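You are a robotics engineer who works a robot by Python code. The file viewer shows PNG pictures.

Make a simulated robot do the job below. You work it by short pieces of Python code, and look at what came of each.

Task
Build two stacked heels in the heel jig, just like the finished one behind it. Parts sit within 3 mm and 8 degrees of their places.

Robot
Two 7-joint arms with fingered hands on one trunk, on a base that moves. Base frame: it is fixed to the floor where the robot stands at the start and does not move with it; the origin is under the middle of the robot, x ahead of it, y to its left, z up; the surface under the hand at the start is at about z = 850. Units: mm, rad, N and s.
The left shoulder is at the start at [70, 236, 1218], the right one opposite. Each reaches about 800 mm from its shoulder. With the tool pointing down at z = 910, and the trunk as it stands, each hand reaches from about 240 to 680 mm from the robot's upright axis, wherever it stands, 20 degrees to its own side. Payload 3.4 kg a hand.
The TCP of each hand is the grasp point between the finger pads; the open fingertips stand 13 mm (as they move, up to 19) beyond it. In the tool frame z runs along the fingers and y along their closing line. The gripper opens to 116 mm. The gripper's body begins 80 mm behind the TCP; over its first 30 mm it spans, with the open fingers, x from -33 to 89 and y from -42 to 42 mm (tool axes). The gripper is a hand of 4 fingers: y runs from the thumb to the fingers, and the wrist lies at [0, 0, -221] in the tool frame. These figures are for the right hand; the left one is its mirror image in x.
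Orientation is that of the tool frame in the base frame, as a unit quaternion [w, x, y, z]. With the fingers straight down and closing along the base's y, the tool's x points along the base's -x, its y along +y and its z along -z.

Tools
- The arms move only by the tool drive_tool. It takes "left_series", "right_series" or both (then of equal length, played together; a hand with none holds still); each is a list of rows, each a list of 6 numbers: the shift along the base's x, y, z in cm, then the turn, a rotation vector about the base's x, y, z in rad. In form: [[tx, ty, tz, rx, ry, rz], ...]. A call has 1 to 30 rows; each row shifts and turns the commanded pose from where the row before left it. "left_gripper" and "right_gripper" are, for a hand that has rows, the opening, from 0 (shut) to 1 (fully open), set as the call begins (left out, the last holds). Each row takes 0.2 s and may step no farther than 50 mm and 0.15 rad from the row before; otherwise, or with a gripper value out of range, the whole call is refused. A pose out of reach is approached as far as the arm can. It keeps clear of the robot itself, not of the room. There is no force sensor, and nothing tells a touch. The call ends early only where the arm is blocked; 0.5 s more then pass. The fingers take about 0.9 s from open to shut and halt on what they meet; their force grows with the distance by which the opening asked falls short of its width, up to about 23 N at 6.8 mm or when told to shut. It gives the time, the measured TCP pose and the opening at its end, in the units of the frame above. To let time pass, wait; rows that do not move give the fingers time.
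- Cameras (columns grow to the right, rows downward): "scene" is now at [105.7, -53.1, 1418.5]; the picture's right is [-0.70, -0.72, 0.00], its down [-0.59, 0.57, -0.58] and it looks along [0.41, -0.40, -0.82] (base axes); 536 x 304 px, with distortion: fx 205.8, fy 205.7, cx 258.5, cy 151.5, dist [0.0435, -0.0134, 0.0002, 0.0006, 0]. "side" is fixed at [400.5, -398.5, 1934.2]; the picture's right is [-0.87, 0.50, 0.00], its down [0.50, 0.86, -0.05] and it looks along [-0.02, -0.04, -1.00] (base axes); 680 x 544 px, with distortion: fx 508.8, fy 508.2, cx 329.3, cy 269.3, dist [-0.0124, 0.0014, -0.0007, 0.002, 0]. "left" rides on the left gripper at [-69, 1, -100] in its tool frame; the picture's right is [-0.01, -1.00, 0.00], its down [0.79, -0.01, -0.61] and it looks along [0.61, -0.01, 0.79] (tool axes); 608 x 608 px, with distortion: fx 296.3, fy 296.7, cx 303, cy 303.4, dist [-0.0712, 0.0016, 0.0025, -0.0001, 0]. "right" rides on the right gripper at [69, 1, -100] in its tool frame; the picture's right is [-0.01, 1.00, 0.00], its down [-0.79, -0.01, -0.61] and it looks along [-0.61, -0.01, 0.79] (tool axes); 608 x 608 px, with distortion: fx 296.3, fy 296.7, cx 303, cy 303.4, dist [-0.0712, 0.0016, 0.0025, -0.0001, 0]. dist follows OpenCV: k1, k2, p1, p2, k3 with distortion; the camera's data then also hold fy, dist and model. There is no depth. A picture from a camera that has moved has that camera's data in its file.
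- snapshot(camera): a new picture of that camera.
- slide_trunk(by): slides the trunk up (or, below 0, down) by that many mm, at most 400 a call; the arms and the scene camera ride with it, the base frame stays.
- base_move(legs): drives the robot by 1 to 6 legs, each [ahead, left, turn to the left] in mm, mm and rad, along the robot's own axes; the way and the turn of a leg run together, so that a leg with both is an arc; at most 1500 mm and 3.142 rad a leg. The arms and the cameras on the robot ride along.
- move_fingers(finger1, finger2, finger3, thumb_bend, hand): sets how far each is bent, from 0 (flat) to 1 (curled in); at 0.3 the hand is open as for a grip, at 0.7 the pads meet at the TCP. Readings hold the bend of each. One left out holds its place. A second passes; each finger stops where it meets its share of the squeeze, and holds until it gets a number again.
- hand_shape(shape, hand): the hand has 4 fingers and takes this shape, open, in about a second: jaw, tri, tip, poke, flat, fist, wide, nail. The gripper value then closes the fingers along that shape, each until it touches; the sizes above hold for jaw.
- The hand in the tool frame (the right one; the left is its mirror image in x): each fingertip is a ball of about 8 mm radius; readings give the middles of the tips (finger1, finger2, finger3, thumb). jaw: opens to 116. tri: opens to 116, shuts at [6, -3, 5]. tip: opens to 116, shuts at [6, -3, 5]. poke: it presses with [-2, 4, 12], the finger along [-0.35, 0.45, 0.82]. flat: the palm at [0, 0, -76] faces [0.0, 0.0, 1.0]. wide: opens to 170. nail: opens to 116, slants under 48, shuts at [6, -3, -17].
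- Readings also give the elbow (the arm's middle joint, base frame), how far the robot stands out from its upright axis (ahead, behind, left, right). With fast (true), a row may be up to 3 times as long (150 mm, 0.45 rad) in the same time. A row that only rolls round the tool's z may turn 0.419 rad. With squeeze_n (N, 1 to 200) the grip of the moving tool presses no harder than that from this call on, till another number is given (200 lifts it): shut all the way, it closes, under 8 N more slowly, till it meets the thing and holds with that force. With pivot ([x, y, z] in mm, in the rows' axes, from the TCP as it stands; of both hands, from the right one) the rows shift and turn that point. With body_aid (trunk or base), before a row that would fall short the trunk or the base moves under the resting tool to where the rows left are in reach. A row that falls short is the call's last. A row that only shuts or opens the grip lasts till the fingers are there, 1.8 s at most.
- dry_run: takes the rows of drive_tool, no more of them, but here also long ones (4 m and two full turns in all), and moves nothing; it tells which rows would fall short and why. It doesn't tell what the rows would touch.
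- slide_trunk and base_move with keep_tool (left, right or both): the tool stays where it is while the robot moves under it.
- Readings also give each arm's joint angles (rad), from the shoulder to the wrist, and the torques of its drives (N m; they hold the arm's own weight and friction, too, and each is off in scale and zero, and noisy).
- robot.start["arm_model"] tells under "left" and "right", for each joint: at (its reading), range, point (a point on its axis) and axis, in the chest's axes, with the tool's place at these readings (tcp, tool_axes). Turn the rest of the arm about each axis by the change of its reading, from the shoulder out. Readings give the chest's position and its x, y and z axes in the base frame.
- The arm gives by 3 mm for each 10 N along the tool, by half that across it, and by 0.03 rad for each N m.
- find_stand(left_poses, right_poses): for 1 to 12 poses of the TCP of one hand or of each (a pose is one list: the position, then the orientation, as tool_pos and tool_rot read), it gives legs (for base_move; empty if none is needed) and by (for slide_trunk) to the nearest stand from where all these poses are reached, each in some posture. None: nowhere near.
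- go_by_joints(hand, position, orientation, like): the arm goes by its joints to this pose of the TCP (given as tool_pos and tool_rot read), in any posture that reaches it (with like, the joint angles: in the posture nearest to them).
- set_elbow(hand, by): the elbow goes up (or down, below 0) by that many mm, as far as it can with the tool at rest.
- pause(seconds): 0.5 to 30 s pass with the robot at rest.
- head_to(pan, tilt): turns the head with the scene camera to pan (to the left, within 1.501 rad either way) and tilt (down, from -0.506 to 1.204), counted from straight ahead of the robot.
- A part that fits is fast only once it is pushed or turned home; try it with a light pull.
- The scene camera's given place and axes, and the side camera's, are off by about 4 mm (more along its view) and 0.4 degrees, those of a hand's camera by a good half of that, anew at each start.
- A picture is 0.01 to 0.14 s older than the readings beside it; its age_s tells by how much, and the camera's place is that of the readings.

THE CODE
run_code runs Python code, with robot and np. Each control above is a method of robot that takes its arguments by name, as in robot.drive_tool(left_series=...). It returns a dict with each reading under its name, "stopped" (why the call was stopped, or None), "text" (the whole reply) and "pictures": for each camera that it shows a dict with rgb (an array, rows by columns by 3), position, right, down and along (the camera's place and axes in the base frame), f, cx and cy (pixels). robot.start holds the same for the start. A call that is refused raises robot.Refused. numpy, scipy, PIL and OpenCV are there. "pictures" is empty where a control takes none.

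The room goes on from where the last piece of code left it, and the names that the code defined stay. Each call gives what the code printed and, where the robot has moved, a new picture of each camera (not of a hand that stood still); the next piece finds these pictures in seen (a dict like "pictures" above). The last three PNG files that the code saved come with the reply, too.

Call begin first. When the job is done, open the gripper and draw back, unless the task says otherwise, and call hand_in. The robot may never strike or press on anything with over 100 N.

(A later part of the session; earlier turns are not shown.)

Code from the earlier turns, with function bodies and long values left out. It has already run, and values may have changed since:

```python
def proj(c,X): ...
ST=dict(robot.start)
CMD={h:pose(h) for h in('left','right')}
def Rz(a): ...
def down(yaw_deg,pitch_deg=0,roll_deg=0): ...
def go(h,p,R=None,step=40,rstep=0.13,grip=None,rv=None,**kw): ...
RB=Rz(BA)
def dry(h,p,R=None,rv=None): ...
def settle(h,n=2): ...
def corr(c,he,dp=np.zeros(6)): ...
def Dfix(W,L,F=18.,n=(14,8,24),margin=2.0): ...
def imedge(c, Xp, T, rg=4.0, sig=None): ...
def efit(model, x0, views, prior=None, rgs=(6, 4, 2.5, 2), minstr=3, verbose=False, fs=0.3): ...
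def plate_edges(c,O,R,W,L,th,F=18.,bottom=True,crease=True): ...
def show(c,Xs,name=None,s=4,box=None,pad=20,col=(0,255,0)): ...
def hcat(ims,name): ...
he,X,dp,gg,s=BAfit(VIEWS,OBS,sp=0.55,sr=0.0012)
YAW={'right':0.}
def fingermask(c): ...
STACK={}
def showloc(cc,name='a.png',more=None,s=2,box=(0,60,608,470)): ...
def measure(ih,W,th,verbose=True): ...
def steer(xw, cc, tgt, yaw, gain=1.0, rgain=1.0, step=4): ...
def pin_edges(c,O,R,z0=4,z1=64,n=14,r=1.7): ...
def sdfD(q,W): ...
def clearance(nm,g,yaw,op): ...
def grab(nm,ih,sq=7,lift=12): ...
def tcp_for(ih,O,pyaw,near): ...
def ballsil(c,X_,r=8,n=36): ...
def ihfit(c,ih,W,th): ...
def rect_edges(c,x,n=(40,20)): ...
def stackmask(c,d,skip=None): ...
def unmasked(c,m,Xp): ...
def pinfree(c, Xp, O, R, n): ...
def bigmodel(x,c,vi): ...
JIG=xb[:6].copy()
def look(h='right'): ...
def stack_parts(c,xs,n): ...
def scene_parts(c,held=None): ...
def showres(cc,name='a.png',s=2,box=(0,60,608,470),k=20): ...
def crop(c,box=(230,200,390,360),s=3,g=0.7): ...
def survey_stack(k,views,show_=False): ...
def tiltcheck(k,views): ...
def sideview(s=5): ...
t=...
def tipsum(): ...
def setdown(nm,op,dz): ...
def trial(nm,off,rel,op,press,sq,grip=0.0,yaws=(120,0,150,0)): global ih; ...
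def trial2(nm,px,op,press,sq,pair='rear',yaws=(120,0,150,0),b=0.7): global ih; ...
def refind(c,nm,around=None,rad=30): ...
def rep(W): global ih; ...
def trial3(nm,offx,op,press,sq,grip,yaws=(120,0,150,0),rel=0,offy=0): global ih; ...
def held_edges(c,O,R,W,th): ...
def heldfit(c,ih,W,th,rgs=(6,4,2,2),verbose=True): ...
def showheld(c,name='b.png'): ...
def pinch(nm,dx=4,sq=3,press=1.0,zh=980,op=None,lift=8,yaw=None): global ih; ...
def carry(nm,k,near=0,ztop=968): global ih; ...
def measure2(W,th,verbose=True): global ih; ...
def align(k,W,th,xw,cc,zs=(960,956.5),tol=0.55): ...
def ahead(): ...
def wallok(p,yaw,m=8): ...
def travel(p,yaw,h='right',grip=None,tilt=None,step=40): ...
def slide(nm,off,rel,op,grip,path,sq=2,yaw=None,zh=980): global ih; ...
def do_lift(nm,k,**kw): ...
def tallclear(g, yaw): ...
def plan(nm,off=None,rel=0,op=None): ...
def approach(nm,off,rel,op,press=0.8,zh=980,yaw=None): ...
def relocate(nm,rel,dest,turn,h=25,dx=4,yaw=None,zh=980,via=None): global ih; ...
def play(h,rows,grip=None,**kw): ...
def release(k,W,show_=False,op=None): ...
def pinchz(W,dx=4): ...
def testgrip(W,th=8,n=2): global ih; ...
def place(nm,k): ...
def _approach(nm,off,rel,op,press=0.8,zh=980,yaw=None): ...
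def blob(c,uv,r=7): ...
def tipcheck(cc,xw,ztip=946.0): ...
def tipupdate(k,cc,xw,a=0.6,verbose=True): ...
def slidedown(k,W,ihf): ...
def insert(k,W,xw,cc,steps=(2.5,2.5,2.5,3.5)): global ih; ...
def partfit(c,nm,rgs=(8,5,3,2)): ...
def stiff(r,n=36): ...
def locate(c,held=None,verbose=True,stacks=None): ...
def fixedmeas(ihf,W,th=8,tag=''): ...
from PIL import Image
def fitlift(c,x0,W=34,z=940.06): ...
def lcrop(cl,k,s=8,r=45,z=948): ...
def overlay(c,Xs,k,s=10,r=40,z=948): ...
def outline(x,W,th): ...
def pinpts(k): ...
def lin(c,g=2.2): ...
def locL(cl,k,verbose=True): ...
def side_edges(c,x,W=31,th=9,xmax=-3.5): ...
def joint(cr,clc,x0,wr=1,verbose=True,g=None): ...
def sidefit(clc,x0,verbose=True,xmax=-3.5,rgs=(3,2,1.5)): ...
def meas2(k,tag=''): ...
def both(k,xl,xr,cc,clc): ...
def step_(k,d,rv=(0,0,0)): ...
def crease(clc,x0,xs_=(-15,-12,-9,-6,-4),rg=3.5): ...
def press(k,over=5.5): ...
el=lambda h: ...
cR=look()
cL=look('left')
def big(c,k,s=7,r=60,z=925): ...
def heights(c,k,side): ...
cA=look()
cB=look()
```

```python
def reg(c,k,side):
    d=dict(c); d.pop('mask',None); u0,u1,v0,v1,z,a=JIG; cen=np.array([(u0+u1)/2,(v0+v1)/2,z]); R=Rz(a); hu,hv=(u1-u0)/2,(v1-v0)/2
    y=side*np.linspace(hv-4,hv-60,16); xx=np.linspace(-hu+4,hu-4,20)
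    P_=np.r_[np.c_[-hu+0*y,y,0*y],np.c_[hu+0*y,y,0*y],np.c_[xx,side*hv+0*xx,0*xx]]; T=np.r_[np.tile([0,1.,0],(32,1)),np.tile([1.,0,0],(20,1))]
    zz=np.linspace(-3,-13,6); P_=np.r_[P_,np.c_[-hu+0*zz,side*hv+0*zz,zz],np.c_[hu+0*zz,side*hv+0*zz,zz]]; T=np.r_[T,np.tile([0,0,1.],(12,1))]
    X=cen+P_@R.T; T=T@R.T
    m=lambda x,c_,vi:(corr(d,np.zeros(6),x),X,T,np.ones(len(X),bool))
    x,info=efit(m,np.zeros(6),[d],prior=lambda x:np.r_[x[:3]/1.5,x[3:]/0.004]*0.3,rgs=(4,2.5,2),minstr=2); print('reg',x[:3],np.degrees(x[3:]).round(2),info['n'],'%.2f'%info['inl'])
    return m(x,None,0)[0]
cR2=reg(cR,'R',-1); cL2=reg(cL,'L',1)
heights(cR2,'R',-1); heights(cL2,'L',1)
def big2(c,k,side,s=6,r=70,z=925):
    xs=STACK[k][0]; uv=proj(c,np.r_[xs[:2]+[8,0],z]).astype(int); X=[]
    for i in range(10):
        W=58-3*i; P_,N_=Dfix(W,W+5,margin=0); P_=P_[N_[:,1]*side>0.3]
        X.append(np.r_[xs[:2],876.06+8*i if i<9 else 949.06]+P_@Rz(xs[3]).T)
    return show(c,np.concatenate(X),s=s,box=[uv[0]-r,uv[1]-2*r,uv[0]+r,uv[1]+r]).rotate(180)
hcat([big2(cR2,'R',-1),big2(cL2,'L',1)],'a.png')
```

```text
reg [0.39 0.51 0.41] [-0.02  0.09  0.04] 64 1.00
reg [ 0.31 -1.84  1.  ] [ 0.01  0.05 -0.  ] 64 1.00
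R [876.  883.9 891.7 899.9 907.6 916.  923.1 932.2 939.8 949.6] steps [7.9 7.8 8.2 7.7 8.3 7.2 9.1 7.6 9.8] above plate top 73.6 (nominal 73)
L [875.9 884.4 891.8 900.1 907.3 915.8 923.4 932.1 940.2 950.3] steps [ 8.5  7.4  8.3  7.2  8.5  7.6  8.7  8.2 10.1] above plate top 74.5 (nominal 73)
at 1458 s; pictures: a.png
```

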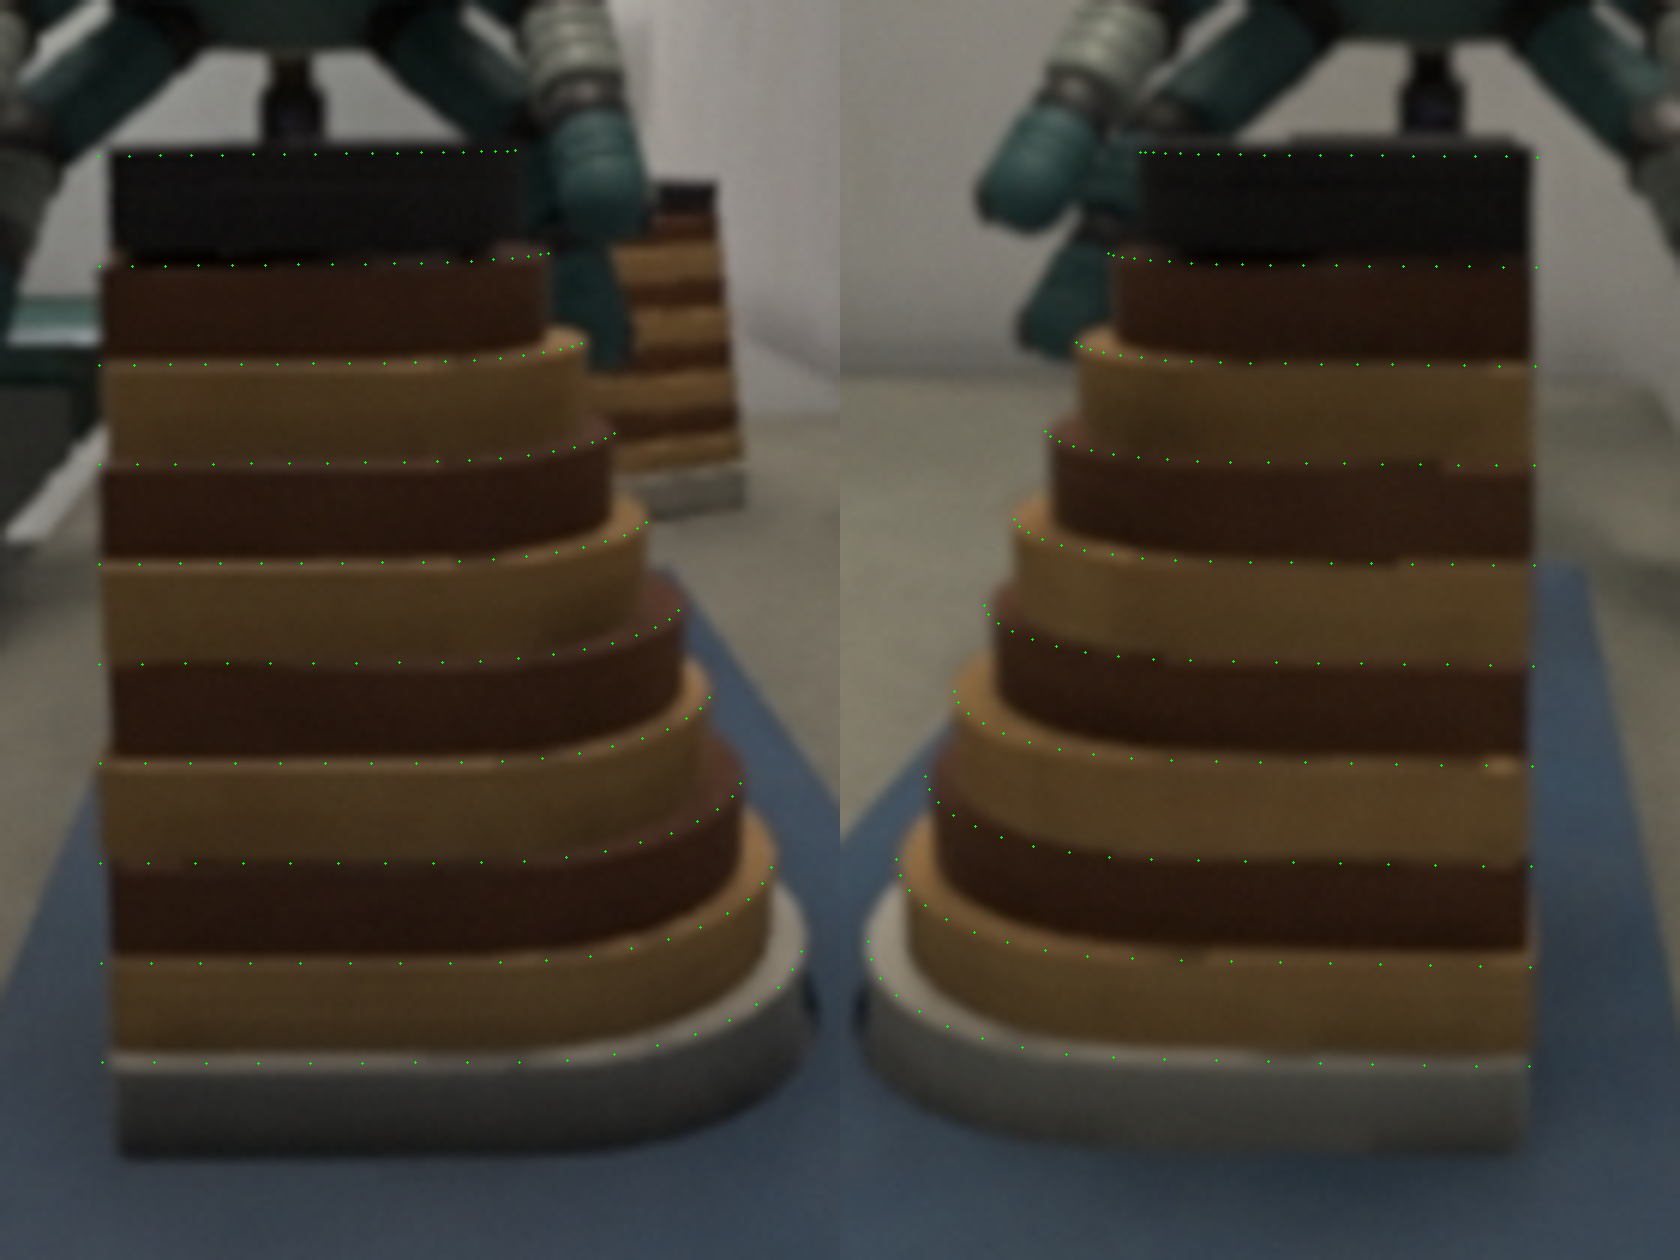

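```python
travel([470,-300,1080],45,step=30)
travel([440,-470,1110],30,step=30); settle('right',3)
r=robot.pause(seconds=3)
print(ST['right_gripper_width'],ST['left_gripper_width'],CMD['right'][0],CMD['left'][0],el('right'))
s=robot.snapshot(camera='side')['pictures']['side']['rgb']; t=robot.snapshot(camera='scene')['pictures']['scene']['rgb']
hcat([Image.fromarray(s[180:440,300:460]).resize((560,910),Image.BICUBIC),Image.fromarray(t[110:220,180:370]).resize((1140,660),Image.BICUBIC)],'a.png')
```

```text
right hand would fall short: row 5, 6 (row 5: joint 1, 6 at its end (1 is at the shoulder); short by 7.0 mm and 0.017 rad; another posture of the arm reaches the last pose; with body_aid the robot looks for a place from which the rows are in reach)
right fingertips at the last pose, as now bent (base frame): [[220.0, -530.0, 1107.0], [257.0, -524.0, 1107.0], [279.0, -654.0, 1108.0], [242.0, -661.0, 1108.0]]
Traceback (most recent call last):
  File "code127", line 3, in <module>
    travel([440,-470,1110],30,step=30); settle('right',3)
    ~~~~~~^^^^^^^^^^^^^^^^^^^^^^^^^^^^
  File "code62", line 12, in travel
    _travel(p,yaw,h,grip,tilt,step)
    ~~~~~~~^^^^^^^^^^^^^^^^^^^^^^^^
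  File "code27", line 36, in travel
    if not t.startswith('every'): print(t); raise RuntimeError('reach')
                                            ^^^^^^^^^^^^^^^^^^^^^^^^^^^
RuntimeError: reach
at 1460 s; pictures: scene, right, side
```

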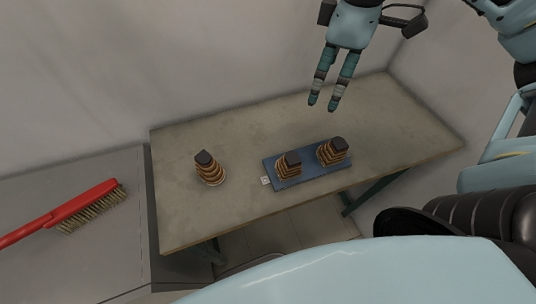

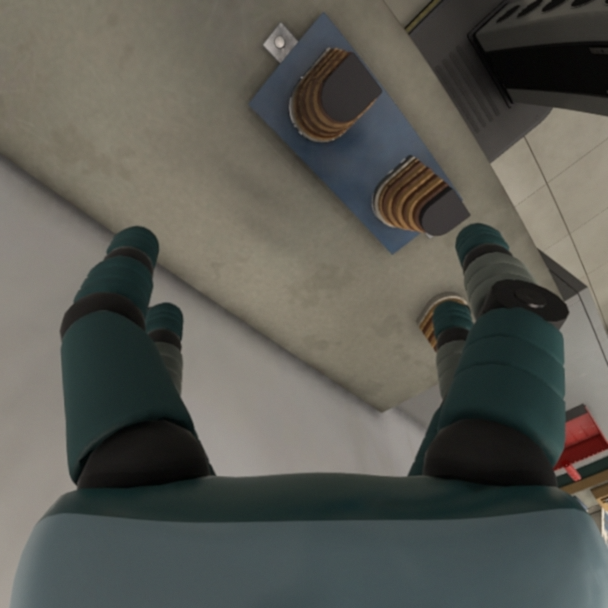

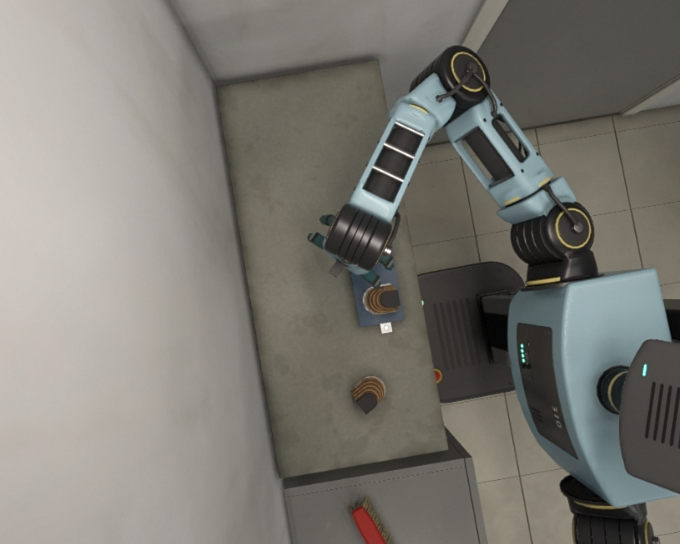

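```python
travel([510,-460,1060],45,step=30); settle('right',3)
r=robot.pause(seconds=3)
print(ST['right_gripper_width'],ST['left_gripper_width'],CMD['right'][0],CMD['left'][0],el('right'))
s=robot.snapshot(camera='side')['pictures']['side']['rgb']; t=robot.snapshot(camera='scene')['pictures']['scene']['rgb']
hcat([Image.fromarray(s[180:440,300:460]).resize((560,910),Image.BICUBIC),Image.fromarray(t[110:220,180:370]).resize((1140,660),Image.BICUBIC)],'a.png')
```

```text
115.8 116.0 [ 510. -460. 1060.] [ 425.  300. 1110.] [ 240. -531. 1161.]
at 1465 s; pictures: scene, right, side, a.png
```

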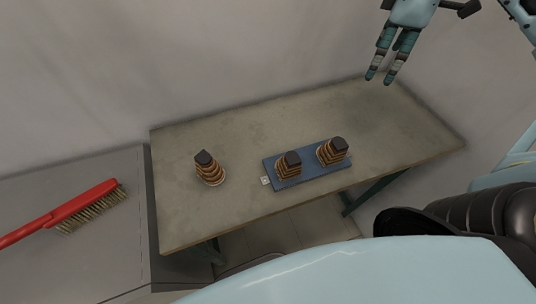

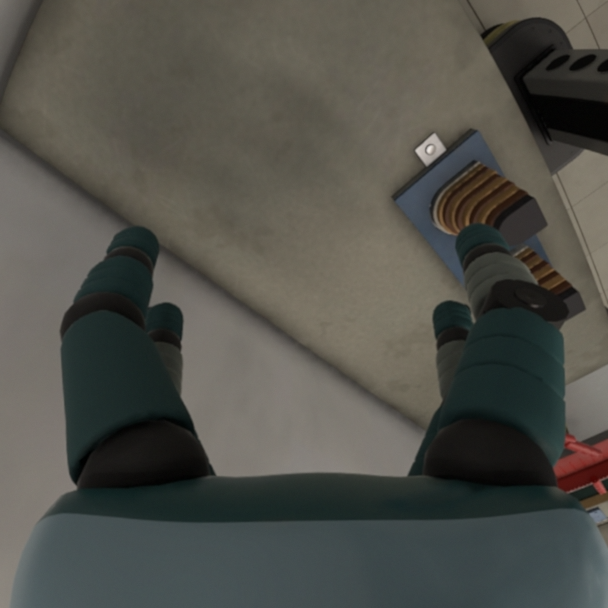

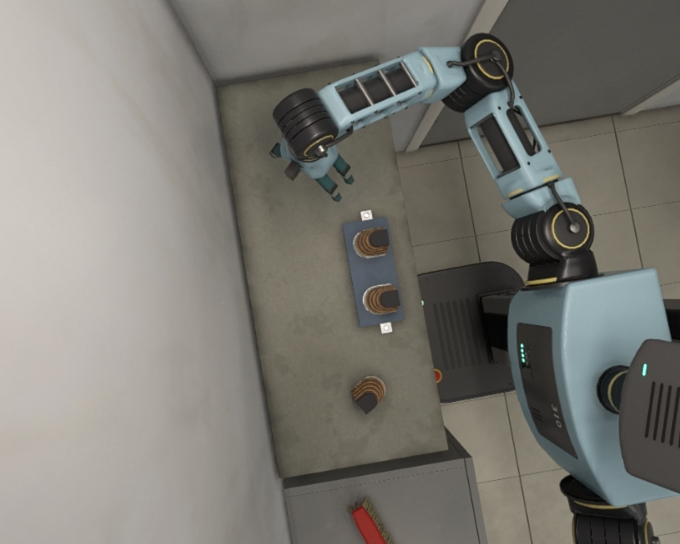

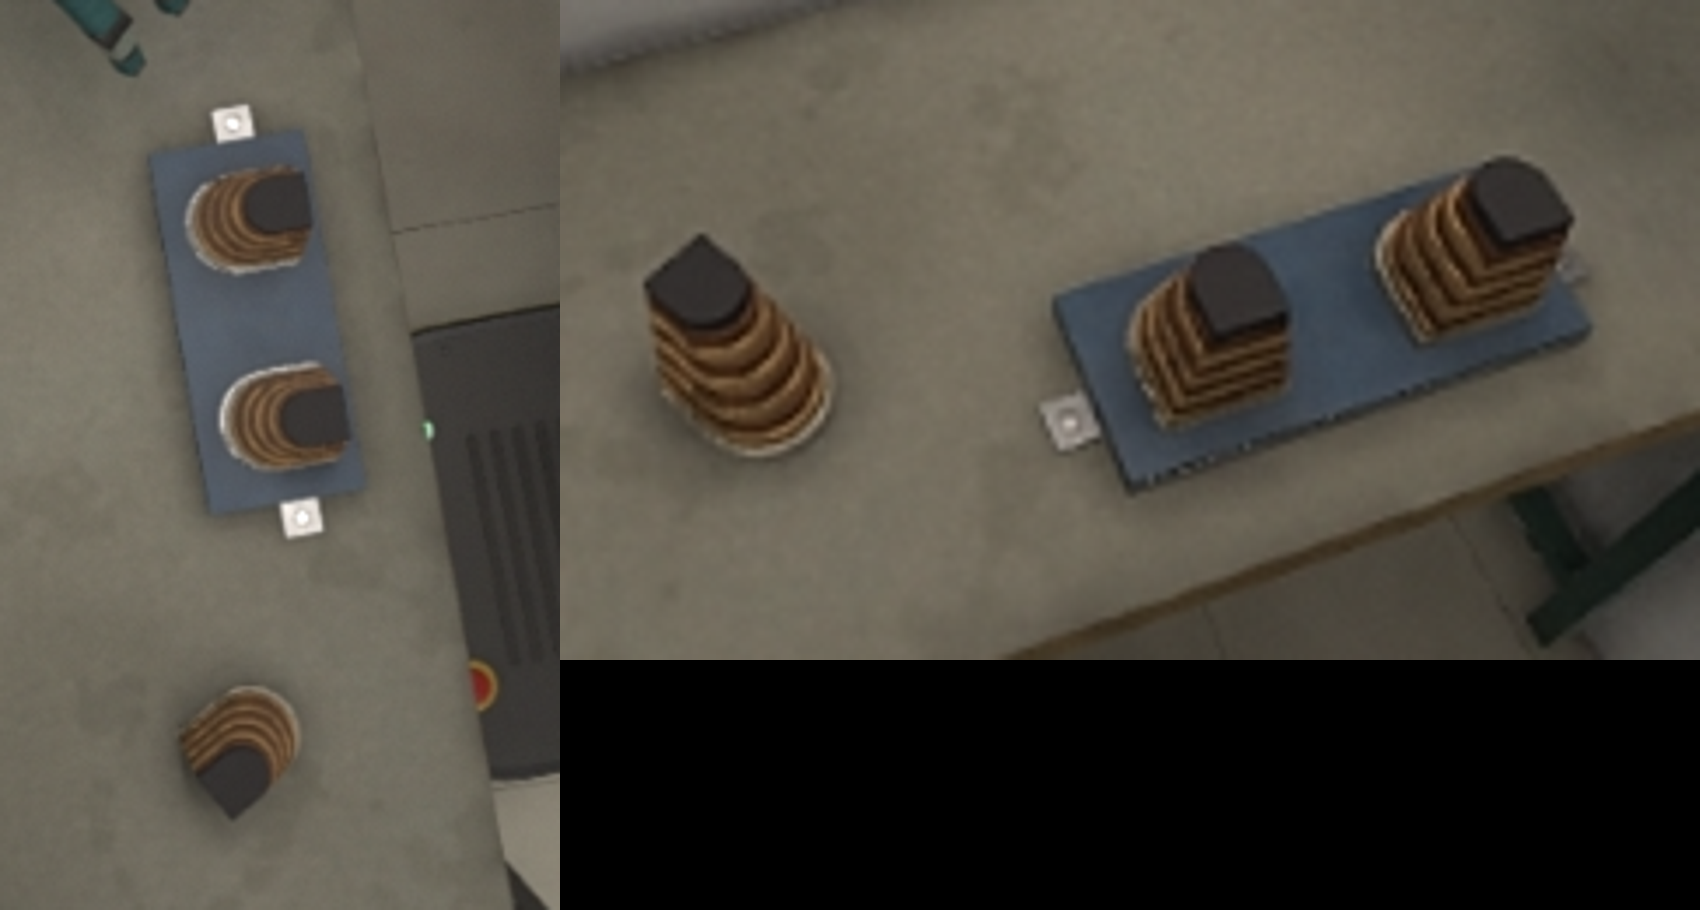

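Request:
hand_in()

```text
Handed in.
```

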